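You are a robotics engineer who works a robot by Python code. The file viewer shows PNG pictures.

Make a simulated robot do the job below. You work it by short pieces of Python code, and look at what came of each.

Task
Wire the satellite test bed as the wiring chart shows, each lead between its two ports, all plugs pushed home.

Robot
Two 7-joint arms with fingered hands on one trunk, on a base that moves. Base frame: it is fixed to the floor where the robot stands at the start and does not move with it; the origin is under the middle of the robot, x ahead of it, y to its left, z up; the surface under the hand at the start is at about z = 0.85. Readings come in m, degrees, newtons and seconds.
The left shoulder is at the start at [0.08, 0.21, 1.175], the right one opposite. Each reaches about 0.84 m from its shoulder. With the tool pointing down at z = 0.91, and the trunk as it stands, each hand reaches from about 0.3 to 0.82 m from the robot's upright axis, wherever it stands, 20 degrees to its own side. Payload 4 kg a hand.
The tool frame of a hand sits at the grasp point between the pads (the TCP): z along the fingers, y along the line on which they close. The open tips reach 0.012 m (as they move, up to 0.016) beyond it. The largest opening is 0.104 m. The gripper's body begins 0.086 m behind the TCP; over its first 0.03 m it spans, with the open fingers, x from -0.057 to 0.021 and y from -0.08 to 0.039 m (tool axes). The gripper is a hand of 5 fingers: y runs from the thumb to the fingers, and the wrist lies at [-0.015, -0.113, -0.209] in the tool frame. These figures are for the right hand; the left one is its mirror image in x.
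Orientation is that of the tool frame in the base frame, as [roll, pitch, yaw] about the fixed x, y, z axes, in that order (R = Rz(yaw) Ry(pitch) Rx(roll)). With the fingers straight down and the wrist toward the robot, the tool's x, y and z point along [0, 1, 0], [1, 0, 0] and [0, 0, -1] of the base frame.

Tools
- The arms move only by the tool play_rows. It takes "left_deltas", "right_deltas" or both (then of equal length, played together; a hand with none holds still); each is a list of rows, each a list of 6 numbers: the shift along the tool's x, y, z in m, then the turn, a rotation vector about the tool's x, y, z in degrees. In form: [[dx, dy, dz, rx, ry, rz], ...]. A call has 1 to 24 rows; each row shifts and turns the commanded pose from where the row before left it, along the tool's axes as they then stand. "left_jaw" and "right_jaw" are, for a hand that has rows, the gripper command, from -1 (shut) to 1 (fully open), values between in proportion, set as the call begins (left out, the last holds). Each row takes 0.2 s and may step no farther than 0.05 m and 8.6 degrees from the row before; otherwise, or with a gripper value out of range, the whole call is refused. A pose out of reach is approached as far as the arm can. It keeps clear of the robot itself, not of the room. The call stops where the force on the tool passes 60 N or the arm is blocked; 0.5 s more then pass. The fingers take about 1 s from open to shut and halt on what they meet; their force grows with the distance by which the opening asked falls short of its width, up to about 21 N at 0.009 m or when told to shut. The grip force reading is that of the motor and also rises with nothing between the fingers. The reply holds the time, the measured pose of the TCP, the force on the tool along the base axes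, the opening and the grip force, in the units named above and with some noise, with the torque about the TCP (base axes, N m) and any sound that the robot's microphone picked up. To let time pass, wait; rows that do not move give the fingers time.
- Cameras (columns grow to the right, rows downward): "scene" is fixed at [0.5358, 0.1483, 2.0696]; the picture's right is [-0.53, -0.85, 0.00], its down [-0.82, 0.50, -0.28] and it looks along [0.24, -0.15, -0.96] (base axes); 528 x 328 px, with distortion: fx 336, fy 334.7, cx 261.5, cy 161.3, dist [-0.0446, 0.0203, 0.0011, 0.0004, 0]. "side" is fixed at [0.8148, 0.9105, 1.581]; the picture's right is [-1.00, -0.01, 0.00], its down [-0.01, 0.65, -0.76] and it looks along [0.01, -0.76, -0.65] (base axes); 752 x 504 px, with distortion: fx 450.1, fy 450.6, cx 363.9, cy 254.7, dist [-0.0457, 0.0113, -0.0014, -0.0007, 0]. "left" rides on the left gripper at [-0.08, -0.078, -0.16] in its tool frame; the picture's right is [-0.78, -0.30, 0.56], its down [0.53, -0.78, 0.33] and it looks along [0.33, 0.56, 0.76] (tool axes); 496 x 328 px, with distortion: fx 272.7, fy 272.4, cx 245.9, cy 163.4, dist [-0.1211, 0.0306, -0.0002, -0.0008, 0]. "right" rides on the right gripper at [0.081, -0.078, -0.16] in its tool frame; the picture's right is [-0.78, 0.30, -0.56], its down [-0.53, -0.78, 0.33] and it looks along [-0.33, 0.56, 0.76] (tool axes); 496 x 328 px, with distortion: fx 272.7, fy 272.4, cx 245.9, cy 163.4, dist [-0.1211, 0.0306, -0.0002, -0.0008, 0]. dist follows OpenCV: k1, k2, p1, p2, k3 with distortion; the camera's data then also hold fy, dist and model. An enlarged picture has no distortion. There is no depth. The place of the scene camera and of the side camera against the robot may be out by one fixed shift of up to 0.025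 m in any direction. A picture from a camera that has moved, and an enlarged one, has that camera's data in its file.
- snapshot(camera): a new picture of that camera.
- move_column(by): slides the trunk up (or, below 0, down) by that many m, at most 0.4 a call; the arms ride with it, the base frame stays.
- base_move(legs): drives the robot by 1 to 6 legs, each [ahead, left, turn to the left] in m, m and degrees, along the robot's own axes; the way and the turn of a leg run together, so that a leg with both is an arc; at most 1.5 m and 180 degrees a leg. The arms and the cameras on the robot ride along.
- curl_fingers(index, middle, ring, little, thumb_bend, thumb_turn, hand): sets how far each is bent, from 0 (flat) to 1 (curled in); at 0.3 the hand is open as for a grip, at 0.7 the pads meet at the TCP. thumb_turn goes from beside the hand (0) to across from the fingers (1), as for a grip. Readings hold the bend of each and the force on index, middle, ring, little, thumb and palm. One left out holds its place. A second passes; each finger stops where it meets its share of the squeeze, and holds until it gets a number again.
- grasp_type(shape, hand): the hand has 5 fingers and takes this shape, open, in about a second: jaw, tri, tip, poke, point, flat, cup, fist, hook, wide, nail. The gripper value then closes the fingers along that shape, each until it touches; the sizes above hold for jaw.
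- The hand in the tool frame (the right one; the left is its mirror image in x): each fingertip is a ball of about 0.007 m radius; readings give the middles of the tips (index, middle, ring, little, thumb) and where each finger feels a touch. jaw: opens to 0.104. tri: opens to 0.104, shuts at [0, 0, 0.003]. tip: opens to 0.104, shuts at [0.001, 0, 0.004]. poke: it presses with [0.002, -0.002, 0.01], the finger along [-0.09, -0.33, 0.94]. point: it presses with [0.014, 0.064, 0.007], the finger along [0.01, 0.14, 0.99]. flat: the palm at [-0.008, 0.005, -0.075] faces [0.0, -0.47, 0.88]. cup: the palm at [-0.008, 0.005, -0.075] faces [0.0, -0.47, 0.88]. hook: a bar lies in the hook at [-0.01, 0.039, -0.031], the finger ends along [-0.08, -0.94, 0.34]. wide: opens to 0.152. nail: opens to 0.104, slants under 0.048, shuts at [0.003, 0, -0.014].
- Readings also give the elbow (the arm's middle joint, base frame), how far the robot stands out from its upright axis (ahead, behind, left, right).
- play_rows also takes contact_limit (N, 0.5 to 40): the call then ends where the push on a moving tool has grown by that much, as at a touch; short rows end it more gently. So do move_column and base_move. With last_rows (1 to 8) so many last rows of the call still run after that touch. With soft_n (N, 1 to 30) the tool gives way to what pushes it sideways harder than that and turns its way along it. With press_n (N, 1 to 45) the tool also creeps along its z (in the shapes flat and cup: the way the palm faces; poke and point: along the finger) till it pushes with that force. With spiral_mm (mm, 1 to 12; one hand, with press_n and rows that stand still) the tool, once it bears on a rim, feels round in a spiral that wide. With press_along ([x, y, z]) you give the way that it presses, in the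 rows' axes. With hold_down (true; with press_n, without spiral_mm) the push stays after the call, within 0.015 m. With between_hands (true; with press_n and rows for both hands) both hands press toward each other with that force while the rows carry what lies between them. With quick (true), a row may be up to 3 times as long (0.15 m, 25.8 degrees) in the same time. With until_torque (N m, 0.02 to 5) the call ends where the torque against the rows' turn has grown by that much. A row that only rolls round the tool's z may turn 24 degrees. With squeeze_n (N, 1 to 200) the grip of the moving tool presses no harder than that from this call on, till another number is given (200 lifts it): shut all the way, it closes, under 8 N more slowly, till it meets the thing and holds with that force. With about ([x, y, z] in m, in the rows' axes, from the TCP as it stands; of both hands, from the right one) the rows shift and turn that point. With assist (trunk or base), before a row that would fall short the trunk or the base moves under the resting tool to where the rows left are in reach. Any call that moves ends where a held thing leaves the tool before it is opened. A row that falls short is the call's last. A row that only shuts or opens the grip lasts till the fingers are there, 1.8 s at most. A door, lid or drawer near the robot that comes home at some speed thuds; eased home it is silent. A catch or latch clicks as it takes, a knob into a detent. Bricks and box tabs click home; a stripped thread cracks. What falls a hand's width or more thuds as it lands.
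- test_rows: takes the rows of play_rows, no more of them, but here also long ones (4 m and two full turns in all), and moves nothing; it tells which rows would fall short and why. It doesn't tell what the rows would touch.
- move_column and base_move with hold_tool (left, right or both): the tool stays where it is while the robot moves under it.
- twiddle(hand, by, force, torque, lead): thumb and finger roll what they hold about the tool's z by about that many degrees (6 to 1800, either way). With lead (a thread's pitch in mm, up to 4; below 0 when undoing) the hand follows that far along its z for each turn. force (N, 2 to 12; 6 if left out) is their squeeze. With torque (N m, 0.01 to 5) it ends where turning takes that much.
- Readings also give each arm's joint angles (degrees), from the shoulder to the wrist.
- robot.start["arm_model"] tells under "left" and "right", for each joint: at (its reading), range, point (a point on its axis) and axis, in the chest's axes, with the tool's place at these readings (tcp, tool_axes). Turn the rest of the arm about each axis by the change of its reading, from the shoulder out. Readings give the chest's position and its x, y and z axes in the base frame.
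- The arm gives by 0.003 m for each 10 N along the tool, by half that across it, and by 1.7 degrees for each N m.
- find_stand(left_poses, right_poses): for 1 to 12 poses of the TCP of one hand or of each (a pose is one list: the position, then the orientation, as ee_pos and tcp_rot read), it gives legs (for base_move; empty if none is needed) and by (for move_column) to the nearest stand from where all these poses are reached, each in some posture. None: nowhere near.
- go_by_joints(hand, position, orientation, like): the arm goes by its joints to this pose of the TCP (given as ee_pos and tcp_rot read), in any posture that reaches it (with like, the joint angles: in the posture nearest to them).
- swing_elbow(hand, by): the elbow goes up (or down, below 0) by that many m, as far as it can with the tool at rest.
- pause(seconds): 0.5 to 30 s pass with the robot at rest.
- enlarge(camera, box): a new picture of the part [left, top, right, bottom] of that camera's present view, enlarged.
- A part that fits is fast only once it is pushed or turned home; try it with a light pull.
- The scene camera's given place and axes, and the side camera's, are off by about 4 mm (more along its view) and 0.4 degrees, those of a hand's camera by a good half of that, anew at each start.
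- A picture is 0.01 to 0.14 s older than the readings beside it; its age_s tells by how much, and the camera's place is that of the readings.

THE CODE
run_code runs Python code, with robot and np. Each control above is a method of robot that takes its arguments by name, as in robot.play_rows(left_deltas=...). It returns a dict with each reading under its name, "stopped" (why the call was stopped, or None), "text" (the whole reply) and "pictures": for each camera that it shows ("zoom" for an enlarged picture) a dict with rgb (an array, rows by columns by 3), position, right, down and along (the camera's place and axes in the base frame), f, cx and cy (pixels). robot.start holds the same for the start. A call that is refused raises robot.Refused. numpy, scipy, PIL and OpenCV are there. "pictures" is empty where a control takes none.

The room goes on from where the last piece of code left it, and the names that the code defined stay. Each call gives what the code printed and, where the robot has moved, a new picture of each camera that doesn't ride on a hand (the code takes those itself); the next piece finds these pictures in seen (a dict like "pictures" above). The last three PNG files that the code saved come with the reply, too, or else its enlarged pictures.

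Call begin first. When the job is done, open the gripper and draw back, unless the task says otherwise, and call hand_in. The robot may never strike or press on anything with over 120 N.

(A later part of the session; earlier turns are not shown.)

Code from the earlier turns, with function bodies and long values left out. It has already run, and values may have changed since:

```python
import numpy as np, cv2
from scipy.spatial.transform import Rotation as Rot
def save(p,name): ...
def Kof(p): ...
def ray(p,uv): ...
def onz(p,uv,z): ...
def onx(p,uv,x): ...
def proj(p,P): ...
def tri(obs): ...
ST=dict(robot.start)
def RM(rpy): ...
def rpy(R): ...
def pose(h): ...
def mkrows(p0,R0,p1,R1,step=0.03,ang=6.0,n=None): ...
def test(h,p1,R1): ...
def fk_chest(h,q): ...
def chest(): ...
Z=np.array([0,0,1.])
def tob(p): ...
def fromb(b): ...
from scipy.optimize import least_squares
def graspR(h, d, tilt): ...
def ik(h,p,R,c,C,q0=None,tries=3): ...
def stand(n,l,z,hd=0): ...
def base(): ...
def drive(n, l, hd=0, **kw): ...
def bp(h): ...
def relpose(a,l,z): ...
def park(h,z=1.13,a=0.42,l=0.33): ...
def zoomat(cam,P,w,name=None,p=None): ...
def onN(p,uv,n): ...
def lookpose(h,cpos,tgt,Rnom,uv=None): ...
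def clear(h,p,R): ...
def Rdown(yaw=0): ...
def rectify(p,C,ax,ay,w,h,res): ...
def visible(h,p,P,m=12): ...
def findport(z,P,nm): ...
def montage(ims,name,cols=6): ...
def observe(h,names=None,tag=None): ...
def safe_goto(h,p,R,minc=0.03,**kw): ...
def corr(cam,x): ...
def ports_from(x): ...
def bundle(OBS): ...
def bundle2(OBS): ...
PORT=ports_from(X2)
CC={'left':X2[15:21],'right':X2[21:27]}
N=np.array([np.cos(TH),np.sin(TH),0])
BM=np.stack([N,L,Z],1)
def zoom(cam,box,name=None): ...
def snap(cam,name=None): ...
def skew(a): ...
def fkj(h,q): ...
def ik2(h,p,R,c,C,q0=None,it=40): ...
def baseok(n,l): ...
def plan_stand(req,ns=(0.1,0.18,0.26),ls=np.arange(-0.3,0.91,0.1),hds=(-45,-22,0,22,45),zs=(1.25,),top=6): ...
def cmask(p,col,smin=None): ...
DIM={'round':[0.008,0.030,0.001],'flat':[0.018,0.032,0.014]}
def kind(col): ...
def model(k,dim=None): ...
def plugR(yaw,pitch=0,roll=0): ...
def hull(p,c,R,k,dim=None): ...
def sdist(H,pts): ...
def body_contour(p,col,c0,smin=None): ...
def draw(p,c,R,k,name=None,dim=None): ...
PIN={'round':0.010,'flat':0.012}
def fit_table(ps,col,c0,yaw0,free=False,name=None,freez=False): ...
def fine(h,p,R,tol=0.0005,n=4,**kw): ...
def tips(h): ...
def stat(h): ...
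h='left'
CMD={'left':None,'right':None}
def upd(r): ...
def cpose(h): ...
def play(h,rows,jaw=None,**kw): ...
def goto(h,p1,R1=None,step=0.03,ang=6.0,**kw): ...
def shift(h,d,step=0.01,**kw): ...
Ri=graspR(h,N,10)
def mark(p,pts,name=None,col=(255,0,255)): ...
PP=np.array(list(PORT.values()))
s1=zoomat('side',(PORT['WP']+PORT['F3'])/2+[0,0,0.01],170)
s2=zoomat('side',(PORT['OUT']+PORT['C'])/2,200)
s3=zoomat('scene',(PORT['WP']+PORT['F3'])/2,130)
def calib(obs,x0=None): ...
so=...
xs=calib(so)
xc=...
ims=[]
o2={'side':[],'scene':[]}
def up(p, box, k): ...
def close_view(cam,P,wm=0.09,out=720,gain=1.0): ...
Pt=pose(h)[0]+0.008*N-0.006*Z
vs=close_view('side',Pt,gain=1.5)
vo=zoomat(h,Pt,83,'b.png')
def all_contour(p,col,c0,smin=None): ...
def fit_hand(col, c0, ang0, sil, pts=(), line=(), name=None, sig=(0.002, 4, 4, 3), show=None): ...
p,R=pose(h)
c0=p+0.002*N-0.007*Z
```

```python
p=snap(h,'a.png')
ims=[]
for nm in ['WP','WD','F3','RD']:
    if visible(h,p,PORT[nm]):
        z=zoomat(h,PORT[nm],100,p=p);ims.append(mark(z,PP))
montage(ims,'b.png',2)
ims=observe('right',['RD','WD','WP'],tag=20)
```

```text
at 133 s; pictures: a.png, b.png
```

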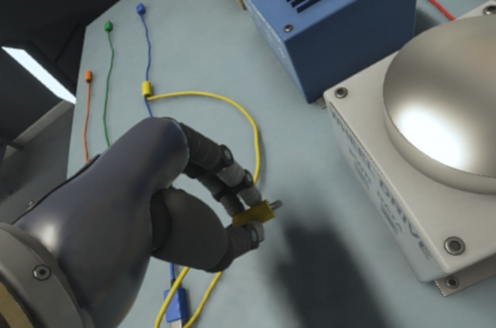

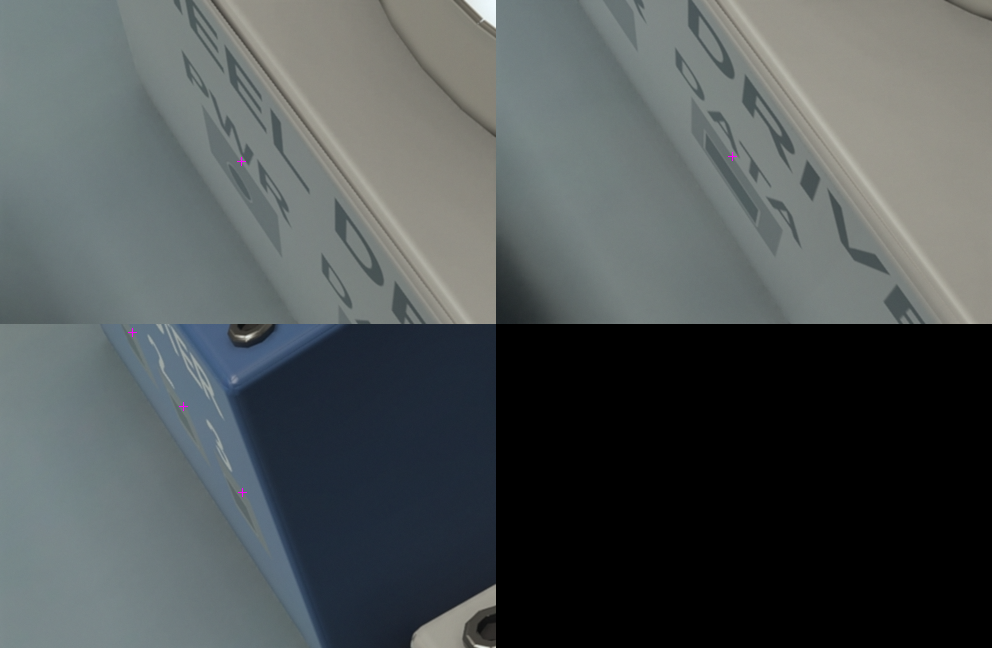

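```python
DEL={'left':np.zeros(3),'right':np.zeros(3)}   # true = reading + DEL
def moved(p,d):
    q=dict(p);q['position']=p['position']+d;return q
def local(h,names,name=None,d0=None,thr=0.6):
    p=snap(h);obs=[];ims=[]
    if d0 is None: d0=np.zeros(3)
    for nm in names:
        if not visible(h,p,PORT[nm]): continue
        z=zoomat(h,PORT[nm]-d0,90,p=p);best=(None,None,-1)
        for dn in(0,-.002,.002,-.004,.004,-.006,.006):
            o=findport(z,PORT[nm]-d0+dn*N,nm)
            if o[2]>best[2]+0.02: best=o
        ims.append(best[1])
        if best[0] is not None and best[2]>thr: obs.append((z,nm,proj(z,best[0])[0]))
    if name and ims: montage(ims,name)
    if not obs: print('no port seen');return None
    def res(x):
        out=[(proj(z,PORT[nm]-fromb(x)/1000)[0]-uv)/z['f']*np.linalg.norm(PORT[nm]-z['position'])*1000/0.3 for z,nm,uv in obs]
        return np.r_[np.concatenate(out),x/np.array([3,3,1.0])]
    s=least_squares(res,np.zeros(3),diff_step=None,jac=lambda x:np.stack([(res(x+e*0.03)-res(x-e*0.03))/0.06 for e in np.eye(3)],1))
    print(h,'offset',s.x.round(1),[o[1] for o in obs],(s.fun[:-3]*0.3).round(1))
    return fromb(s.x)/1000
dl=local(h,['WP','WD'],'b.png',thr=0.5)
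DEL[h]=dl
c,Rp=fit_hand('yellow',c0+dl,(0,0,0),[moved(vo,dl)],pts=[(vs,(0.0222,0,0),(254,274))],line=[(vs,(660,318))],name='a.png',show=[vs])
```

```text
left offset [2.  2.9 0.2] ['WP', 'WD'] [-0.1 -0.   0.  -0. ]
dx [-1.8 -3.2 -0.6  4.2 -0.7 -0.8] ypr [ 4.2 -0.7 -0.8] tip [0.7567 0.0565 0.9135]
at 133 s; pictures: b.png, a.png
```

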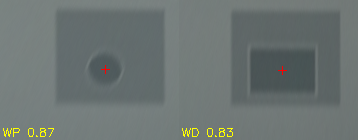

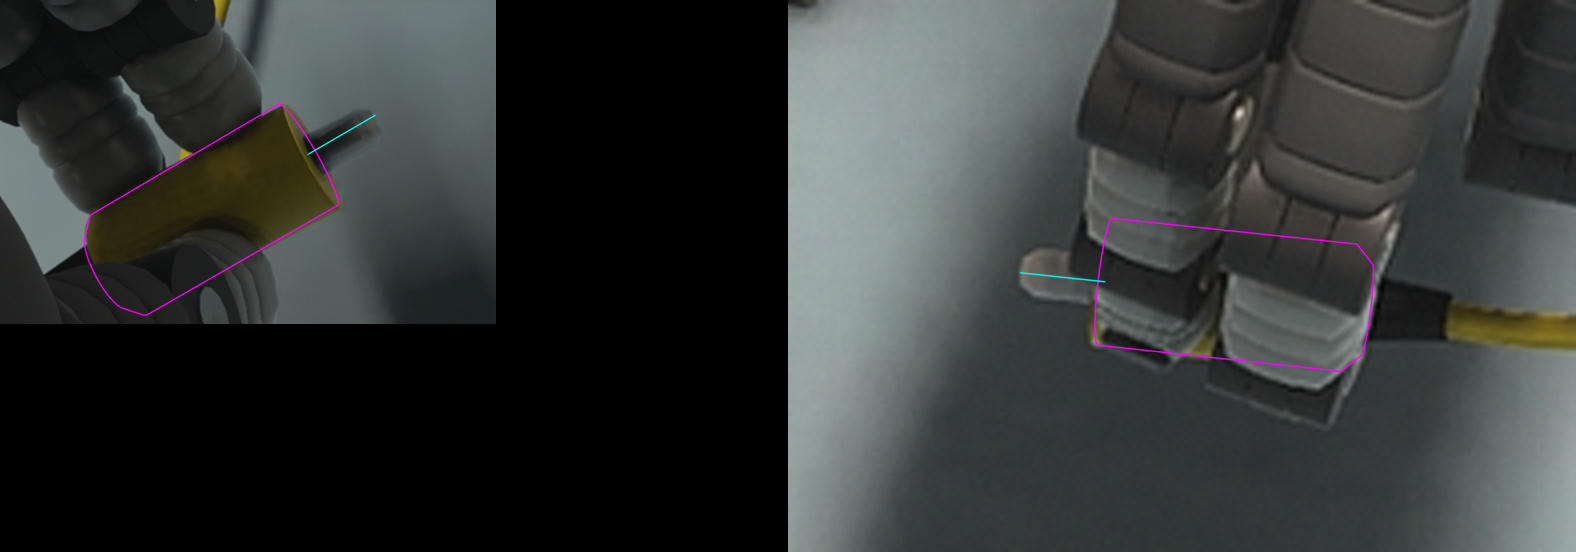

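```python
HOLD={}
def sethold(h,col,c,Rp,dl):
    # plug pose relative to the tool; c is in the port map frame, dl = map - reading
    p,R=pose(h);k=kind(col)
    tip=c+Rp[:,0]*(DIM[k][1]/2+PIN[k])
    HOLD[h]=dict(col=col,tip=R.T@(tip-dl-p),R=R.T@Rp,k=k);DEL[h]=dl
def plug_now(h):
    p,R=cpose(h);H=HOLD[h];tip=p+R@H['tip']+DEL[h];Rp=R@H['R']
    return tip,Rp,tip-Rp[:,0]*(DIM[H['k']][1]/2+PIN[H['k']])
def tool_for(h,tip):
    H=HOLD[h];p,R=cpose(h);Rp=R@H['R']
    if H['k']=='flat': Rn=BM@Rp.T@R
    else:
        a=Rp[:,0];ax=np.cross(a,N);Rn=Rot.from_rotvec(ax/(np.linalg.norm(ax)+1e-12)*np.arccos(np.clip(a@N,-1,1))).as_matrix()@R
    return tip-DEL[h]-Rn@H['tip'],Rn
sethold(h,'yellow',c,Rp,dl);CMD[h]=pose(h)
p1,R1=tool_for(h,PORT['WP']-0.025*N);goto(h,p1,R1,step=0.01,ang=2)
p1,R1=tool_for(h,PORT['WP']-0.006*N);goto(h,p1,R1,step=0.005,contact_limit=3)
play(h,[[0]*6]*2);stat(h)
tip,Rp,c=plug_now(h);print(tob(tip))
vs=close_view('side',tip,wm=0.07,gain=1.5);im=draw(vs,c,Rp,'round');v=dict(vs);v['rgb']=im;mark(v,PORT['WP'],'a.png')
vo=zoomat(h,tip-DEL[h],100);vo=moved(vo,DEL[h]);v=dict(vo);v['rgb']=draw(vo,c,Rp,'round');mark(v,PORT['WP'],'b.png')
vc=close_view('scene',tip,wm=0.09,gain=1.5);v=dict(vc);v['rgb']=draw(vc,c,Rp,'round');mark(v,PORT['WP'],'c.png')
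```

```text
left tcp [0.7827 0.0559 0.8963] F [-1.  -0.2  0.1] open 0.0093 grip 14.5 [5.1, 7.9, 0.0, 0.0, 13.7, 0.1] q [ -12.   69.   95.   69. -104.  -53.   74.]
[0.8109 0.0559 0.8892]
at 137 s; pictures: scene, side, a.png, b.png, c.png
```

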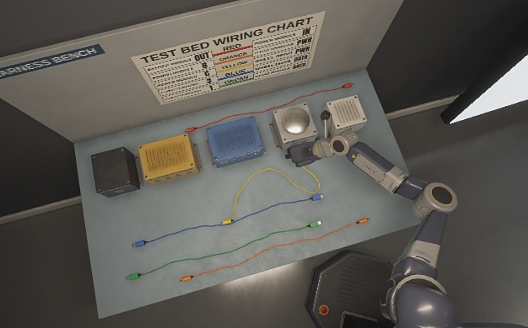

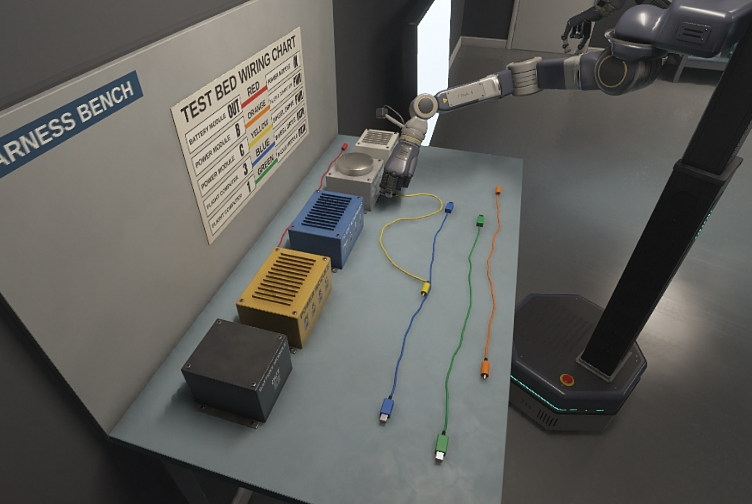

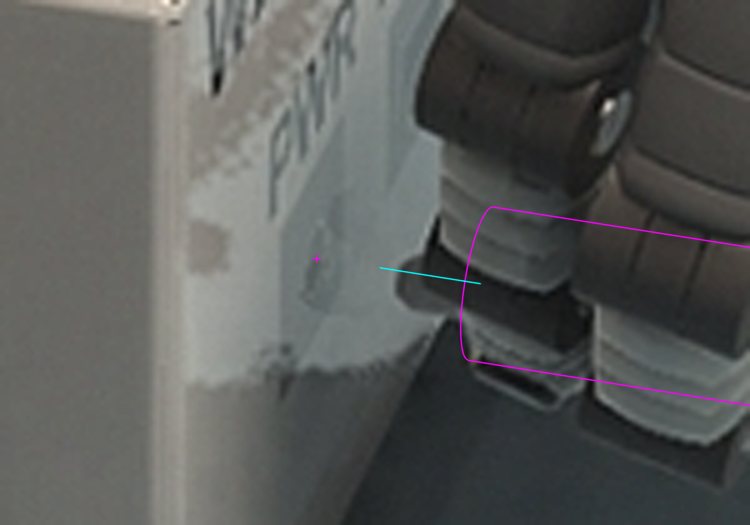

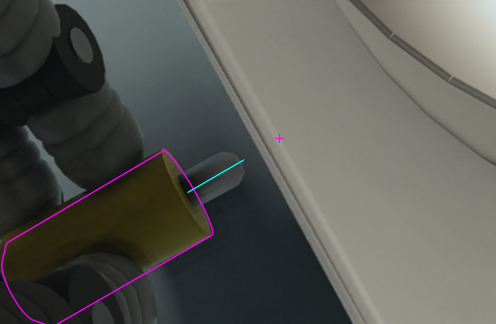

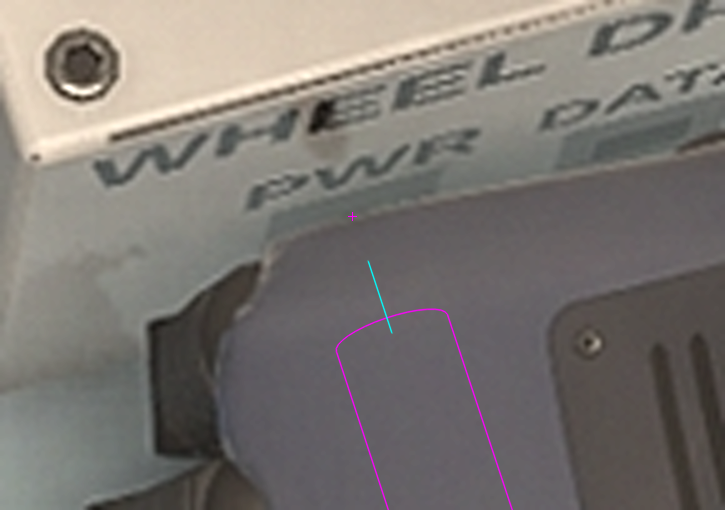

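```python
def advance(h,dist,lim,step=0.001,dz=0,dl=0,**kw):
    r=shift(h,[dist,dl,dz],step=step,contact_limit=lim,**kw)
    r=play(h,[[0]*6]*3)
    tip=plug_now(h)[0]
    print('tip',(tob(tip)*1000).round(1),'F',tob(r[h+'_mean force']).round(1),'fing',ST[h+'_finger forces'])
    return r
shift(h,[0,0,0.0005])
r=advance(h,0.012,4)
vs=close_view('side',PORT['WP']-0.01*N,wm=0.07,gain=1.5);save(vs,'a.png')
vo=zoomat(h,plug_now(h)[2]-DEL[h],100);vo=moved(vo,DEL[h]);tip,Rp,c=plug_now(h);draw(vo,c,Rp,'round','b.png')
```

```text
tip [821.7  56.5 889.8] F [-3.7  0.6  0.8] fing [5.2, 8.5, 0.0, 0.0, 13.4, 0.0]
at 141 s; pictures: scene, side, a.png, b.png
```

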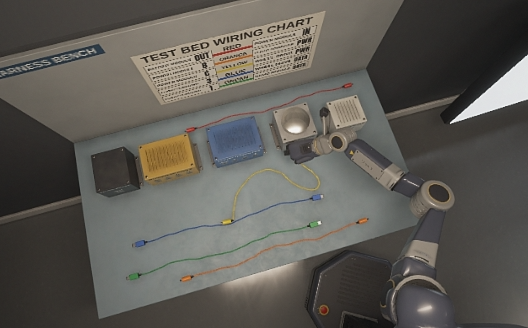

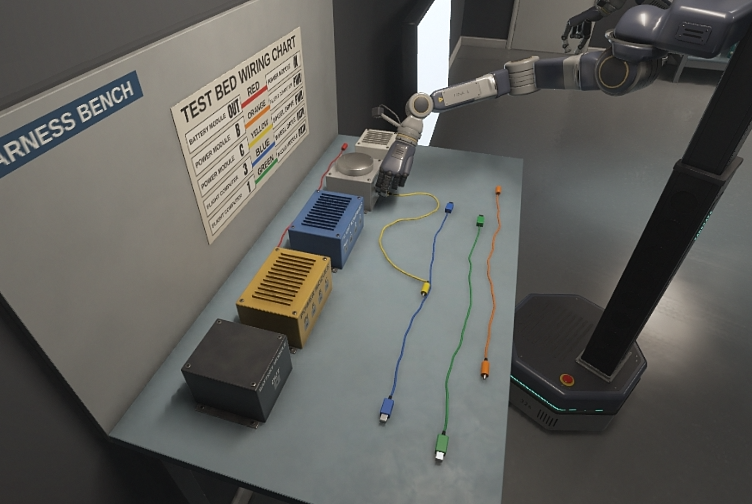

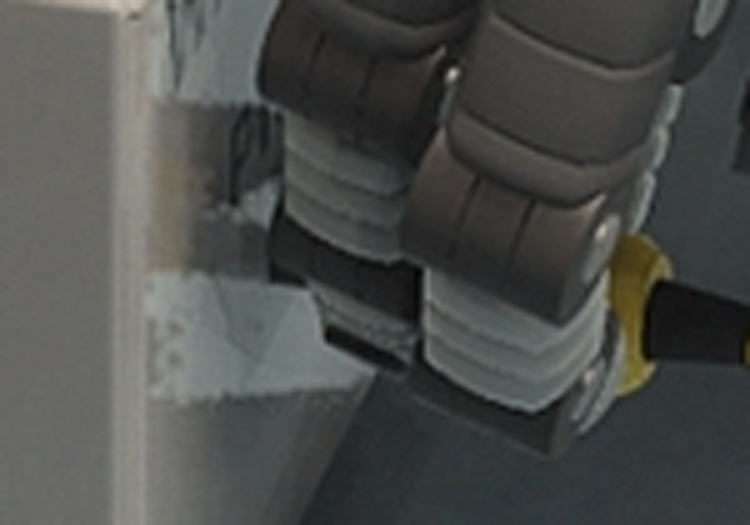

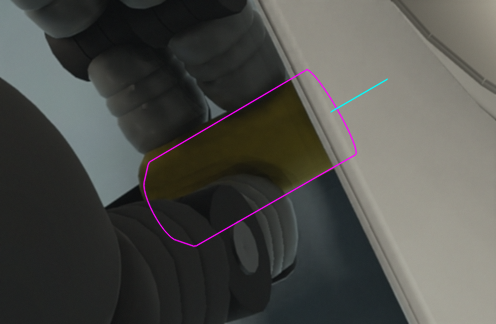

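```python
def onaxis(p,uv,nm):
    o,v=ray(p,uv);P=PORT[nm]
    A_=np.stack([N,-v],1);t=np.linalg.lstsq(A_,o-P,rcond=None)[0]
    off=o+v*t[1]-(P+N*t[0]);return round(t[0]*1000,1),(tob(off)*1000).round(1)
print(onaxis(vs,(655,317),'WP'),'home would be -30')
v=dict(vs);v['rgb']=draw(vs,c,Rp,'round');mark(v,PORT['WP'],'a.png')
print(r['text'])
```

```text
(np.float64(-36.6), array([-0. ,  0.1, -0.2])) home would be -30
clock: 140.7
left_ee_pos: [0.7805, -0.1644, 0.8976]
left_tcp_rot: [179.8, 10.6, 159.7]
left_force: [-3.5, 1.7, 1.1]
left_mean force: [-3.43, 1.61, 0.82]
left_ft_torque: [0.03, 0.02, 0.03]
left_opening: 0.0088
left_finger_force: 15.5
left_shape: tri
left_bend: [0.69, 0.67, 1.0, 1.0, 0.67, 1.0]
left_finger forces: [5.2, 8.5, 0.0, 0.0, 13.4, 0.0]
left_fingertips: [[-0.0078, 0.0103, 0.0031], [0.0077, 0.0108, 0.0047], [0.0245, -0.0037, -0.0658], [0.0364, -0.0062, -0.0695], [0.0014, -0.0125, 0.0036]]
left_touch: [[-0.0063, 0.0055, 0.0055], [0.0082, 0.0057, 0.0035], -, -, [0.0013, -0.008, 0.0037]]
left_joint angles: [-9.8, 69.7, 94.2, 65.5, -105.6, -53.4, 75.6]
left_elbow: [0.4008, -0.3284, 1.16]
right_ee_pos: [0.1431, -0.6716, 1.1314]
right_tcp_rot: [-179.9, -0.2, 43.3]
right_force: [-0.2, 0.0, 0.0]
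right_mean force: [-0.19, -0.08, 0.1]
right_ft_torque: [0.0, 0.0, 0.03]
right_opening: 0.016
right_finger_force: 0.1
right_shape: tri
right_bend: [0.64, 0.64, 0.95, 0.96, 0.64, 1.0]
right_finger forces: [0.1, 0.1, 0.2, 0.0, 0.0, 0.0]
right_fingertips: [[0.0087, 0.0149, 0.0033], [-0.0085, 0.0154, 0.0052], [-0.0252, -0.0071, -0.0548], [-0.0357, -0.0085, -0.0625], [-0.0002, -0.0161, 0.0026]]
right_joint angles: [76.5, 82.0, -63.4, 121.8, 72.3, -88.8, 39.7]
right_elbow: [-0.2177, -0.61, 1.2097]
left joints allow a turn about the tool's z of: [30.0, -80.0]
trunk travel left (down, up): [-0.634, 0.206]
robot x, y, heading: [0.0573, -0.1734, -46.6]
stands out: [0.549, 0.27, 0.571, 0.575]
chest position: [0.0573, -0.1743, 1.2597]
chest axes: [[0.6887, -0.725, -0.0018], [0.725, 0.6887, 0.0008], [0.0007, -0.0018, 1.0]]
at 141 s; pictures: a.png
```

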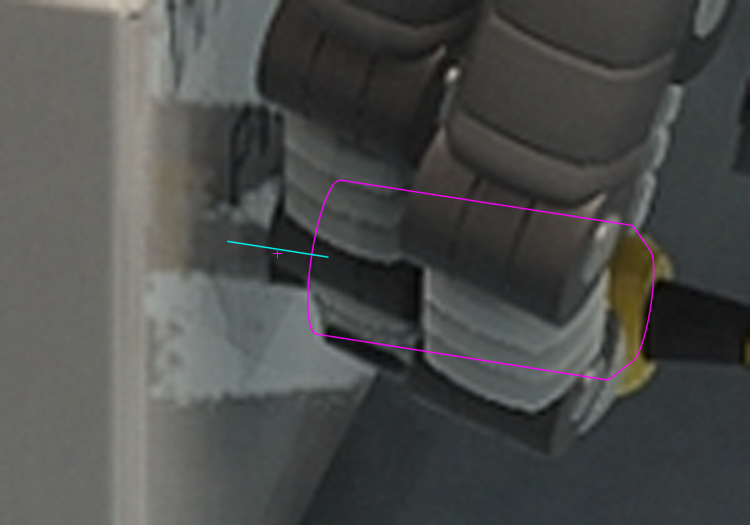

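```python
play(h,[[0]*6]*2,jaw=-1,squeeze_n=20)
for i in range(4):
    r=advance(h,0.002,8)
    if -tob(r[h+'_mean force'])[0]>14: break
vs=close_view('side',PORT['WP']-0.01*N,wm=0.07,gain=1.5);save(vs,'a.png')
vo=zoomat(h,plug_now(h)[2]-DEL[h],100);vo=moved(vo,DEL[h]);tip,Rp,c=plug_now(h);draw(vo,c,Rp,'round','b.png')
print(r['left_touch'])
```

```text
tip [823.3  57.2 889.7] F [-5.9  1.1  1. ] fing [8.5, 9.9, 0.0, 0.0, 17.8, 0.0]
tip [824.4  57.6 889.4] F [-7.3  1.6  2. ] fing [9.7, 9.5, 0.1, 0.0, 18.1, 0.0]
tip [825.3  57.6 889.7] F [-8.9  0.6  1.2] fing [8.4, 10.4, 0.0, 0.0, 18.5, 0.1]
tip [826.6  57.6 890. ] F [-13.3   0.5   1.5] fing [8.0, 10.4, 0.0, 0.0, 19.1, 0.0]
[[-0.0077, 0.0053, 0.0052], [0.0088, 0.0053, 0.0036], None, None, [0.001, -0.0087, 0.0049]]
at 148 s; pictures: scene, side, a.png, b.png
```

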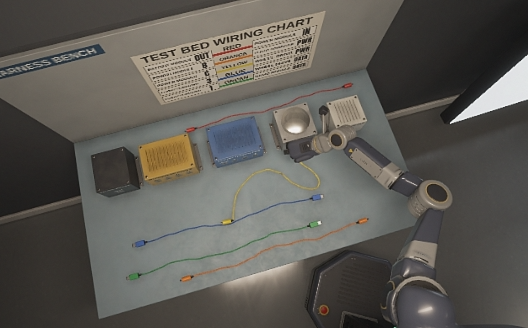

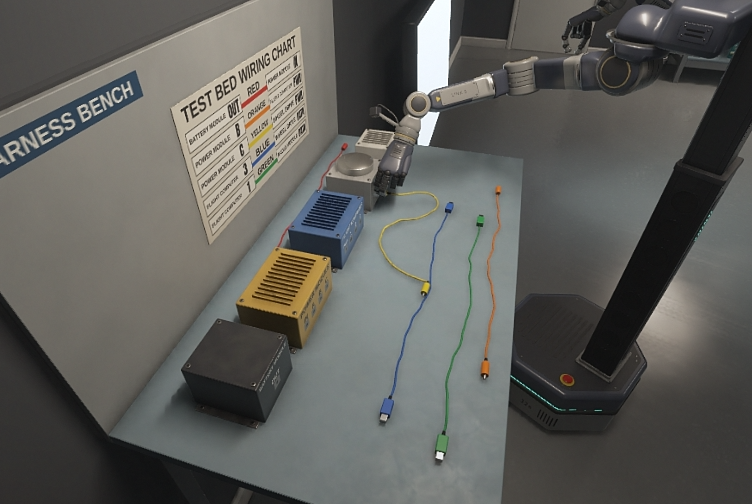

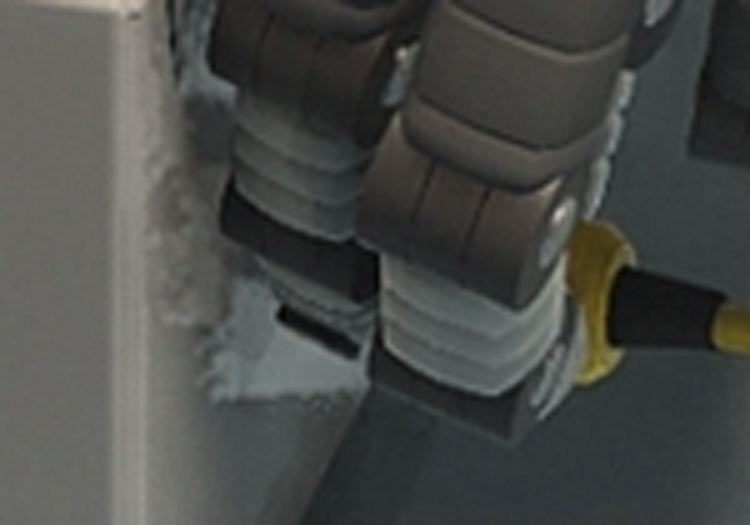

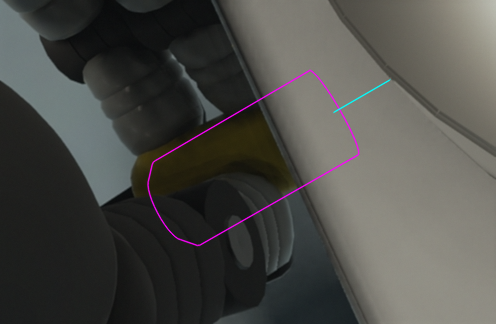

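```python
print(onaxis(vs,(622,306),'WP'))
for i in range(3):
    r=advance(h,0.0015,8)
    if -tob(r[h+'_mean force'])[0]>20: break
vs=close_view('side',PORT['WP']-0.01*N,wm=0.07,gain=1.5);save(vs,'a.png')
vo=zoomat(h,plug_now(h)[2]-DEL[h],100);vo=moved(vo,DEL[h]);tip,Rp,c=plug_now(h);draw(vo,c,Rp,'round','b.png')
print(r['left_touch'])
```

```text
(np.float64(-33.3), array([ 0. , -0.1,  0.2]))
  >> heard: snap
tip [827.7  57.2 890. ] F [-9.9 -0.1  1. ] fing [9.0, 9.5, 0.1, 0.0, 18.7, 0.0]
tip [828.6  57.  890. ] F [-13.3  -1.2   1.4] fing [9.2, 9.6, 0.1, 0.0, 19.5, 0.0]
tip [829.5  57.1 890.1] F [-15.8  -0.9   1.5] fing [10.0, 9.8, 0.0, 0.0, 19.8, 0.1]
[[-0.0079, 0.0053, 0.0046], [0.0083, 0.0062, 0.0045], None, None, [0.0007, -0.008, 0.0044]]
at 152 s; pictures: scene, side, a.png, b.png
```

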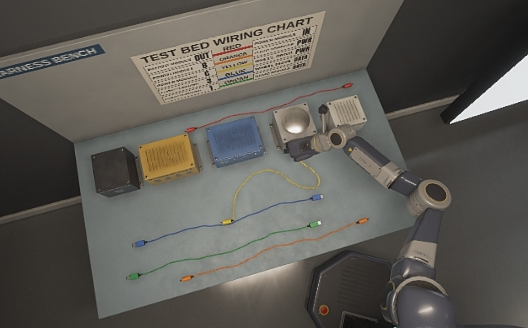

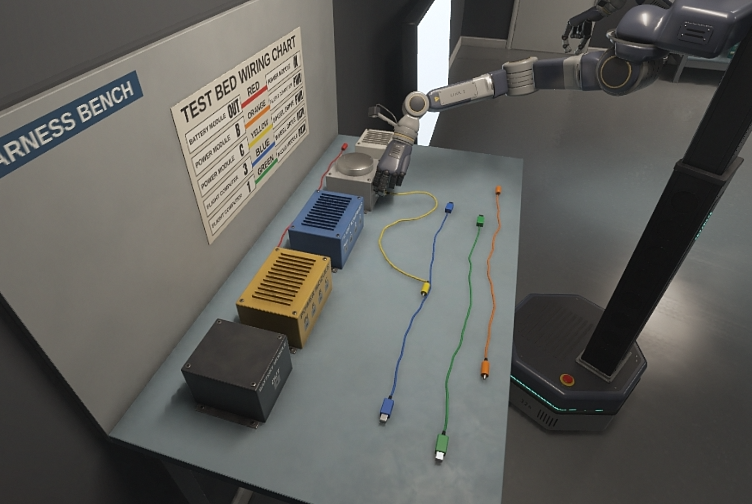

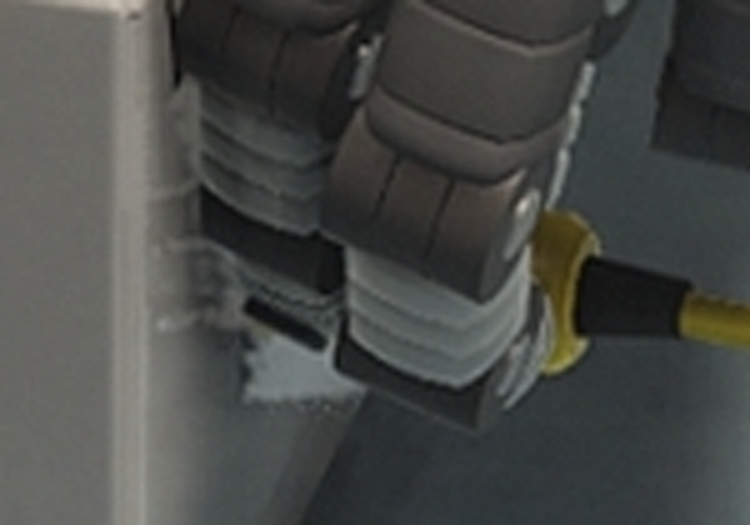

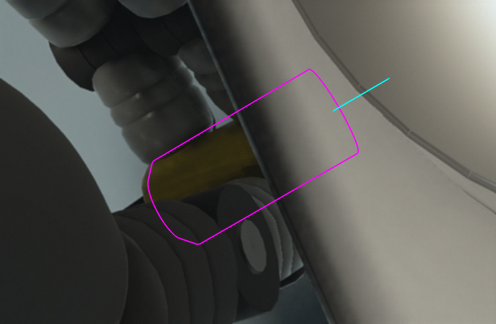

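```python
print(onaxis(vs,(587,296),'WP'))
def Fn(h):
    r=play(h,[[0]*6]*3);return tob(r[h+'_mean force'])
def ease(h,target=1.5):
    for i in range(12):
        F=Fn(h);print('  F',F.round(1),(bp(h)*1000).round(1))
        if F[0]>target-0.7: break
        shift(h,[-np.clip((target-F[0])/4000,0.0006,0.002),0,0])
ease(h)
def release(h,jaw=-0.6):
    play(h,[[0]*6],jaw=jaw);F=Fn(h);print('open',ST[h+'_opening'],ST[h+'_finger forces'],F.round(1))
    shift(h,[-0.004,0,0.025],step=0.005,contact_limit=4)
    shift(h,[-0.04,0,0.04],step=0.01)
release(h)
vs=close_view('side',PORT['WP']-0.01*N,wm=0.07,gain=1.3);save(vs,'a.png')
zoomat(h,PORT['WP']-0.01*N-DEL[h],100,'b.png')
```

```text
(np.float64(-29.9), array([-0. , -0.4,  0.6]))
  F [-15.8  -1.    1.7] [801.3  57.4 898.2]
  F [-11.9  -0.2   1.2] [800.9  57.3 898.2]
  F [-9.8 -0.4  2.2] [801.3  56.6 898.2]
  F [-5.8 -0.3  0.8] [800.3  55.9 898. ]
  F [-2.6 -1.1  0.4] [799.6  55.4 897. ]
  F [ 1.   0.2 -0. ] [797.7  56.3 897.6]
open 0.0221 [0.1, 0.0, 0.0, 0.1, 0.1, 0.0] [-0.1  0.3 -0. ]
at 164 s; pictures: scene, side, a.png, b.png
```

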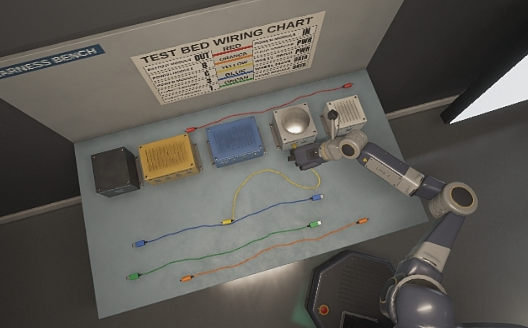

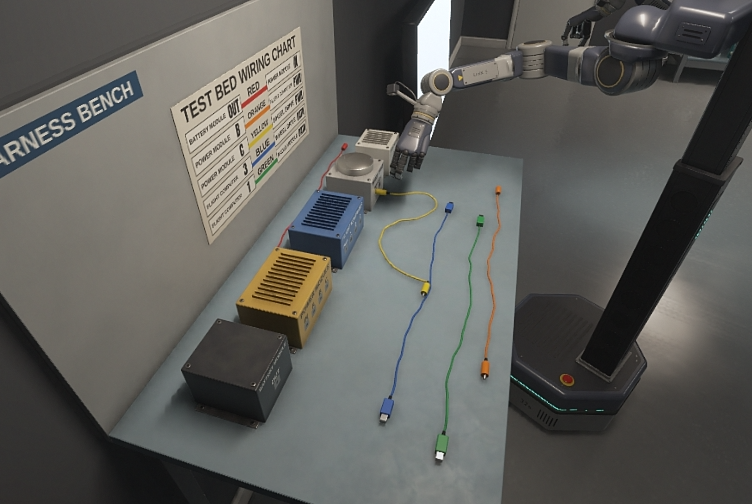

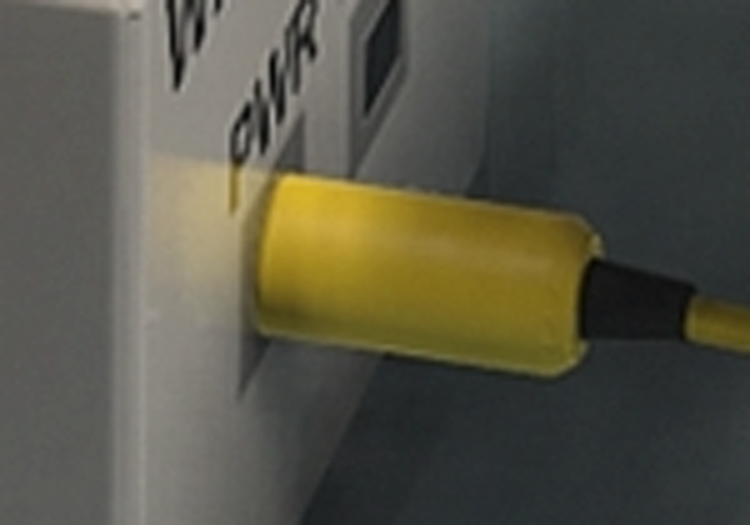

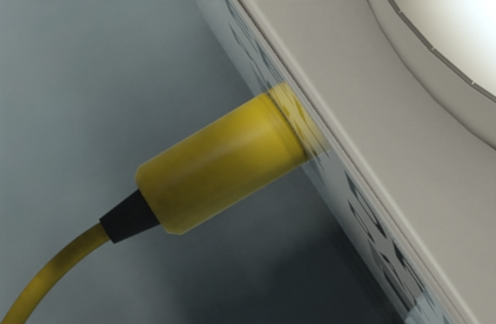

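```python
shift(h,[-0.03,0,0.08],step=0.02)
park('left',l=0.25)
v=close_view('scene',fromb([0.62,0.36,0.856]),wm=0.2,out=900);save(v,'a.png')
v2=close_view('side',fromb([0.62,0.36,0.856]),wm=0.12,out=700);save(v2,'b.png')
c,yaw=fit_table([close_view('side',fromb([0.62,0.36,0.856]),wm=0.08)],'yellow',fromb([0.62,0.36,0.856]),90,name='c.png')
o=plan_stand([('right',c+0.006*Z,graspR('right',plugR(yaw)[:,0],10)),('right',PORT['C']-0.02*N,graspR('right',N,10))],ns=(0.1,0.18),ls=np.arange(0.4,0.86,0.05),hds=(0,15,30,45))
```

```text
yellow fit [615.4 360.9  87.4] rms 1.39
(17, 0.18, np.float64(0.5), 0, 1.25, [array([  76.,   35., -108.,  111.,   14.,  -65.,   50.]), array([-24.,  65., -30.,  22.,  -8., -98., 127.])])
(15, 0.1, np.float64(0.4), 30, 1.25, [array([  88.,   55., -116.,  113.,   13.,  -64.,   82.]), array([  3.,  68., -43.,  17.,   5., -98., 132.])])
(14, 0.18, np.float64(0.55), 0, 1.25, [array([  83.,   44., -110.,  111.,   22.,  -58.,   47.]), array([ -15.,   58.,  -31.,   35.,  -10., -101.,  122.])])
(12, 0.1, np.float64(0.45), 30, 1.25, [array([  92.,   68., -123.,  114.,   17.,  -53.,   88.]), array([  16.,   63.,  -54.,   34.,   13., -103.,  132.])])
(11, 0.1, np.float64(0.75), 0, 1.25, [array([ 72.,  36., -58.,  80.,  47., -65., -11.]), array([  2.,  69., -34.,  13.,  -7., -78., 107.])])
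(11, 0.1, np.float64(0.8), 0, 1.25, [array([ 73.,  41., -56.,  72.,  54., -64., -18.]), array([  7.,  69., -35.,  13.,  -5., -75., 103.])])
at 169 s; pictures: scene, side, a.png, b.png, c.png
```

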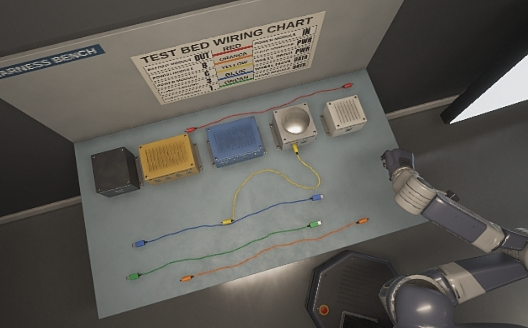

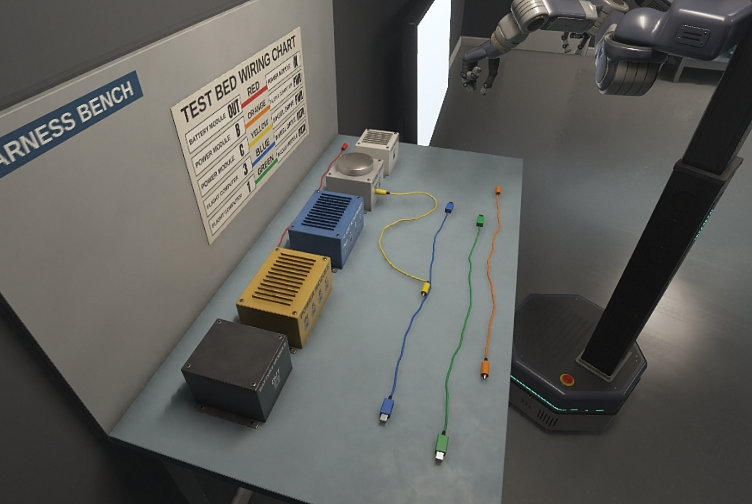

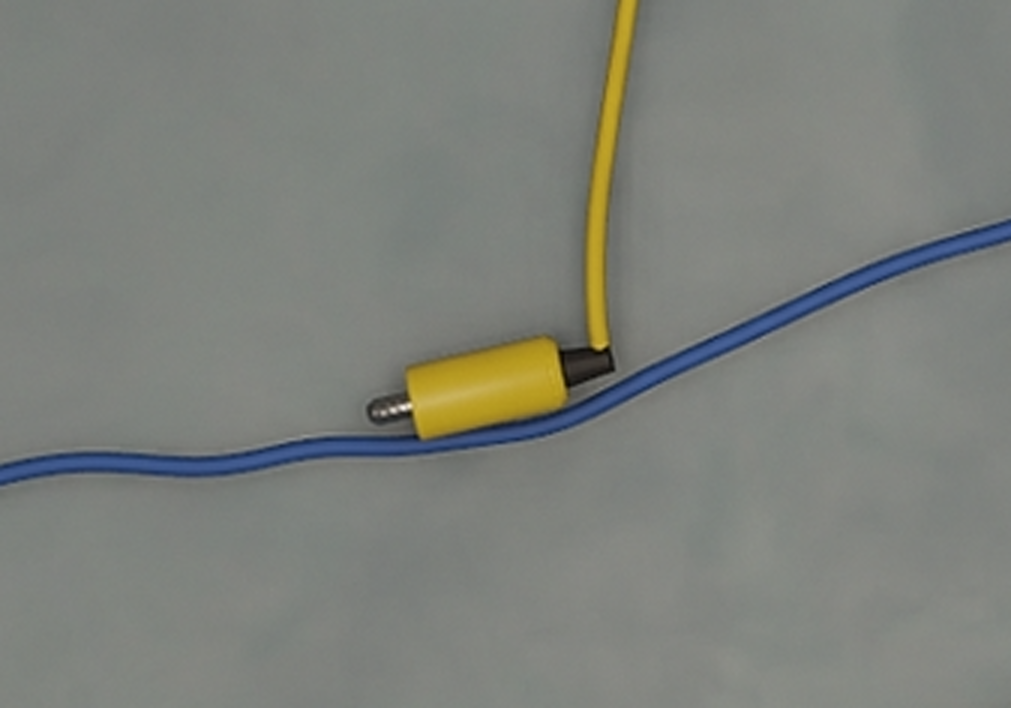

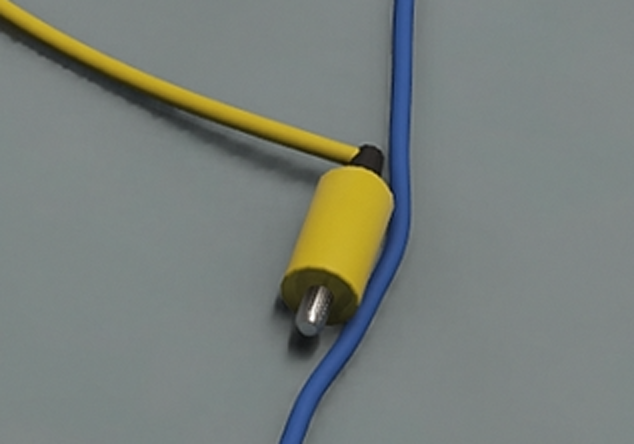

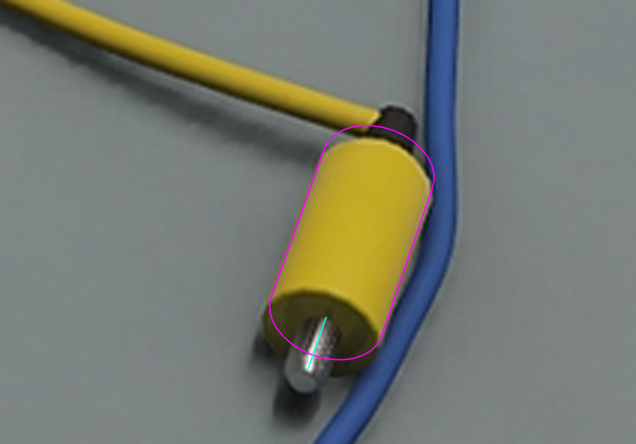

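```python
def aside(h,z=1.13):
    hd=ST['robot x, y, heading'][2];s=1 if h=='left' else -1
    p,R=relpose(0.17,s*0.58,z),RM([180,0,90+hd+s*60])
    t=test(h,p,R)
    if t.startswith('every'): goto(h,p,R,step=0.04,ang=7)
    else: print(t)
drive(0.05,-0.1,0)
aside('left')
drive(0.08,0.58,0)
drive(0.17,0.58,15)
h='right';c=fromb([0.615,0.362,0.856]);d=plugR(87.4)[:,0];Rg=graspR(h,d,10)
play(h,[[0]*6],jaw=-0.42)
print(test(h,c+0.01*Z,Rg)[:200])
safe_goto(h,c+0.07*Z-0.03*d,Rg);stat(h)
```

```text
base [ 0.048 -0.096  0.038]
base [0.076 0.578 0.538]
base [ 0.168  0.58  14.938]
every row is in reach
right fingertips at the last pose, as now bent (base frame): [[0.714, 0.179, 0.866], [0.708, 0.162, 0.862], [0.672, 0.146, 0.918], [0.667, 0.135, 0.923], [0.668, 0.184, 0.865]]
right tcp [0.6145 0.3291 0.9259] F [0.3 0.2 0.5] open 0.0295 grip 0.0 [0.1, 0.0, 0.0, 0.0, 0.0, 0.1] q [ 107.   80. -119.  120.   41.  -38.   56.]
at 186 s; pictures: scene, side
```

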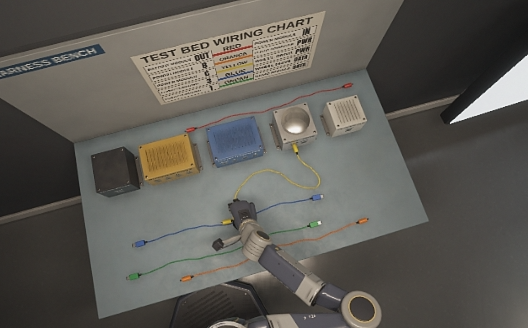

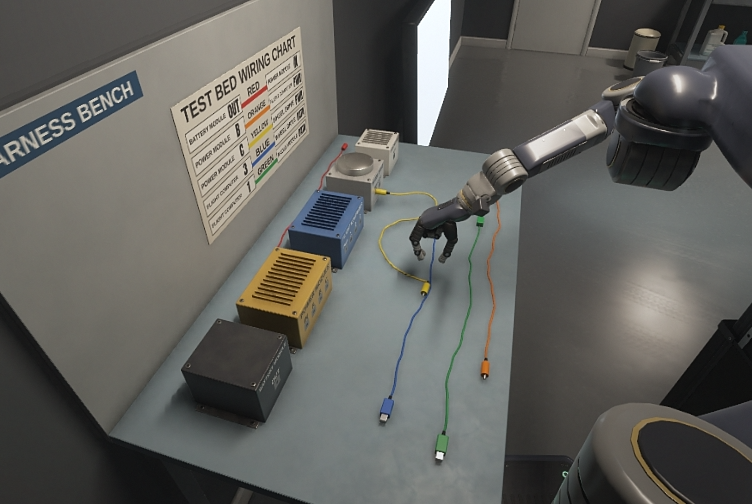

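```python
def approach(h,col,c,yaw,tilt=10,back=0.002,jaw=-0.42,name='a.png'):
    play(h,[[0]*6],jaw=jaw)
    z=zoomat(h,c,110);c,yaw=fit_table([z],col,c,yaw,name=name)
    d=plugR(yaw)[:,0];Rg=graspR(h,d,tilt);g=c-back*d
    goto(h,[g[0],g[1],0.905],Rg,step=0.015,ang=4);goto(h,[g[0],g[1],0.886],Rg,step=0.01);play(h,[[0]*6])
    z=zoomat(h,c,100);c2,yaw2=fit_table([z],col,c,yaw,name='b.png')
    if np.linalg.norm(c2-c)<0.003 and abs(yaw2-yaw)<4: c=(c+c2)/2;yaw=(yaw+yaw2)/2
    else: print('views differ')
    d=plugR(yaw)[:,0];Rg=graspR(h,d,tilt);g=c-back*d
    return c,yaw,g,Rg
def descend(h,g,Rg,name='c.png'):
    goto(h,[g[0],g[1],0.872],Rg,step=0.005,contact_limit=3)
    r=goto(h,[g[0],g[1],0.857],Rg,step=0.0015,contact_limit=2.5)
    stat(h);print(tips(h)[[0,1,4]],r.get(h+'_touch'))
    return zoomat(h,g,100,name)
c,yaw,g,Rg=approach(h,'yellow',c,87)
z=descend(h,g,Rg)
```

```text
yellow fit [616.1 364.4  87. ] rms 0.25
yellow fit [615.9 364.6  87.6] rms 0.45
STOPPED: stopped in row 8 (right hand): the force on the tool changed by as much as was asked; the commanded pose now lies on the row's line, as far along as the tool got
right tcp [0.6164 0.3625 0.8639] F [ 0.4 -1.   1.3] open 0.0302 grip 0.0 [0.0, 1.6, 0.0, 0.0, 0.0, 0.0] q [ 103.   69. -128.  115.   21.  -39.   68.]
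[[0.6392 0.3709 0.8619]
 [0.6386 0.3527 0.8588]
 [0.5939 0.3641 0.86  ]] [None, [-0.0133, 0.0201, 0.0115], None, None, None]
at 191 s; pictures: scene, side, a.png, b.png, c.png
```

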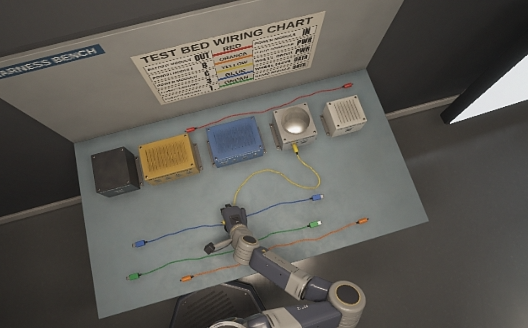

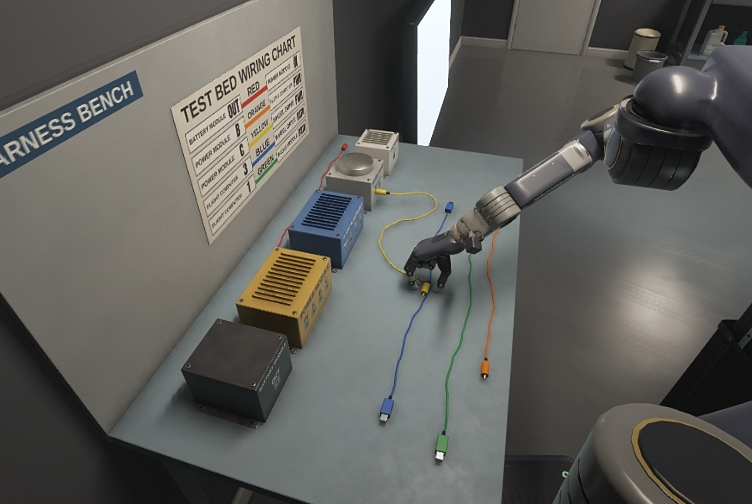

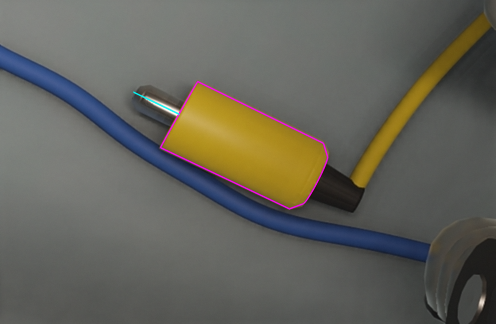

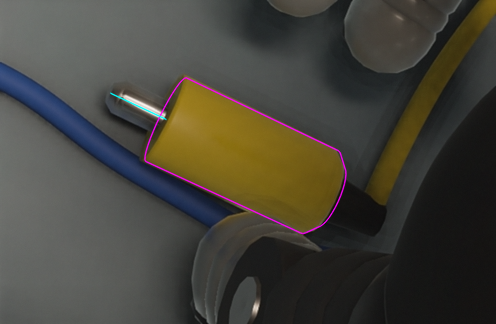

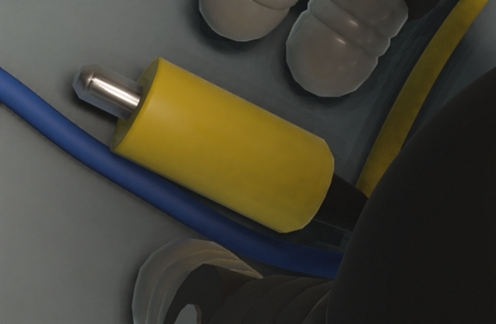

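```python
def grip(h,sq=15,lift=0.025):
    r=play(h,[[0]*6],jaw=-1,squeeze_n=sq);r=play(h,[[0]*6]*3)
    stat(h);print(r.get(h+'_touch'))
    p=pose(h)[0];z=zoomat(h,p-0.006*Z,100,'a.png')
    shift(h,[0,0,lift],step=0.005);r=play(h,[[0]*6]*3)
    stat(h);print(r.get(h+'_touch'))
    z2=zoomat(h,pose(h)[0]-0.006*Z,100,'b.png')
    v=close_view('side',pose(h)[0]-0.01*Z,wm=0.12);save(v,'c.png')
    return z,z2
z,z2=grip(h)
```

```text
right tcp [0.6159 0.3627 0.8637] F [ 0.8 -0.5  1.9] open 0.0102 grip 14.9 [6.6, 6.7, 0.0, 0.0, 13.1, 0.0] q [ 103.   69. -128.  115.   21.  -39.   68.]
[[0.0083, 0.0058, 0.0049], [-0.0091, 0.0061, 0.0048], None, None, [0.0002, -0.0081, 0.0037]]
right tcp [0.6162 0.3611 0.8886] F [ 0.1  0.4 -0.2] open 0.0101 grip 15.0 [6.1, 6.4, 0.1, 0.1, 13.0, 0.0] q [ 101.   75. -126.  119.   24.  -40.   72.]
[[0.0074, 0.0056, 0.0051], [-0.0096, 0.0062, 0.0053], None, None, [-0.0007, -0.0082, 0.0038]]
at 196 s; pictures: scene, side, a.png, b.png, c.png
```

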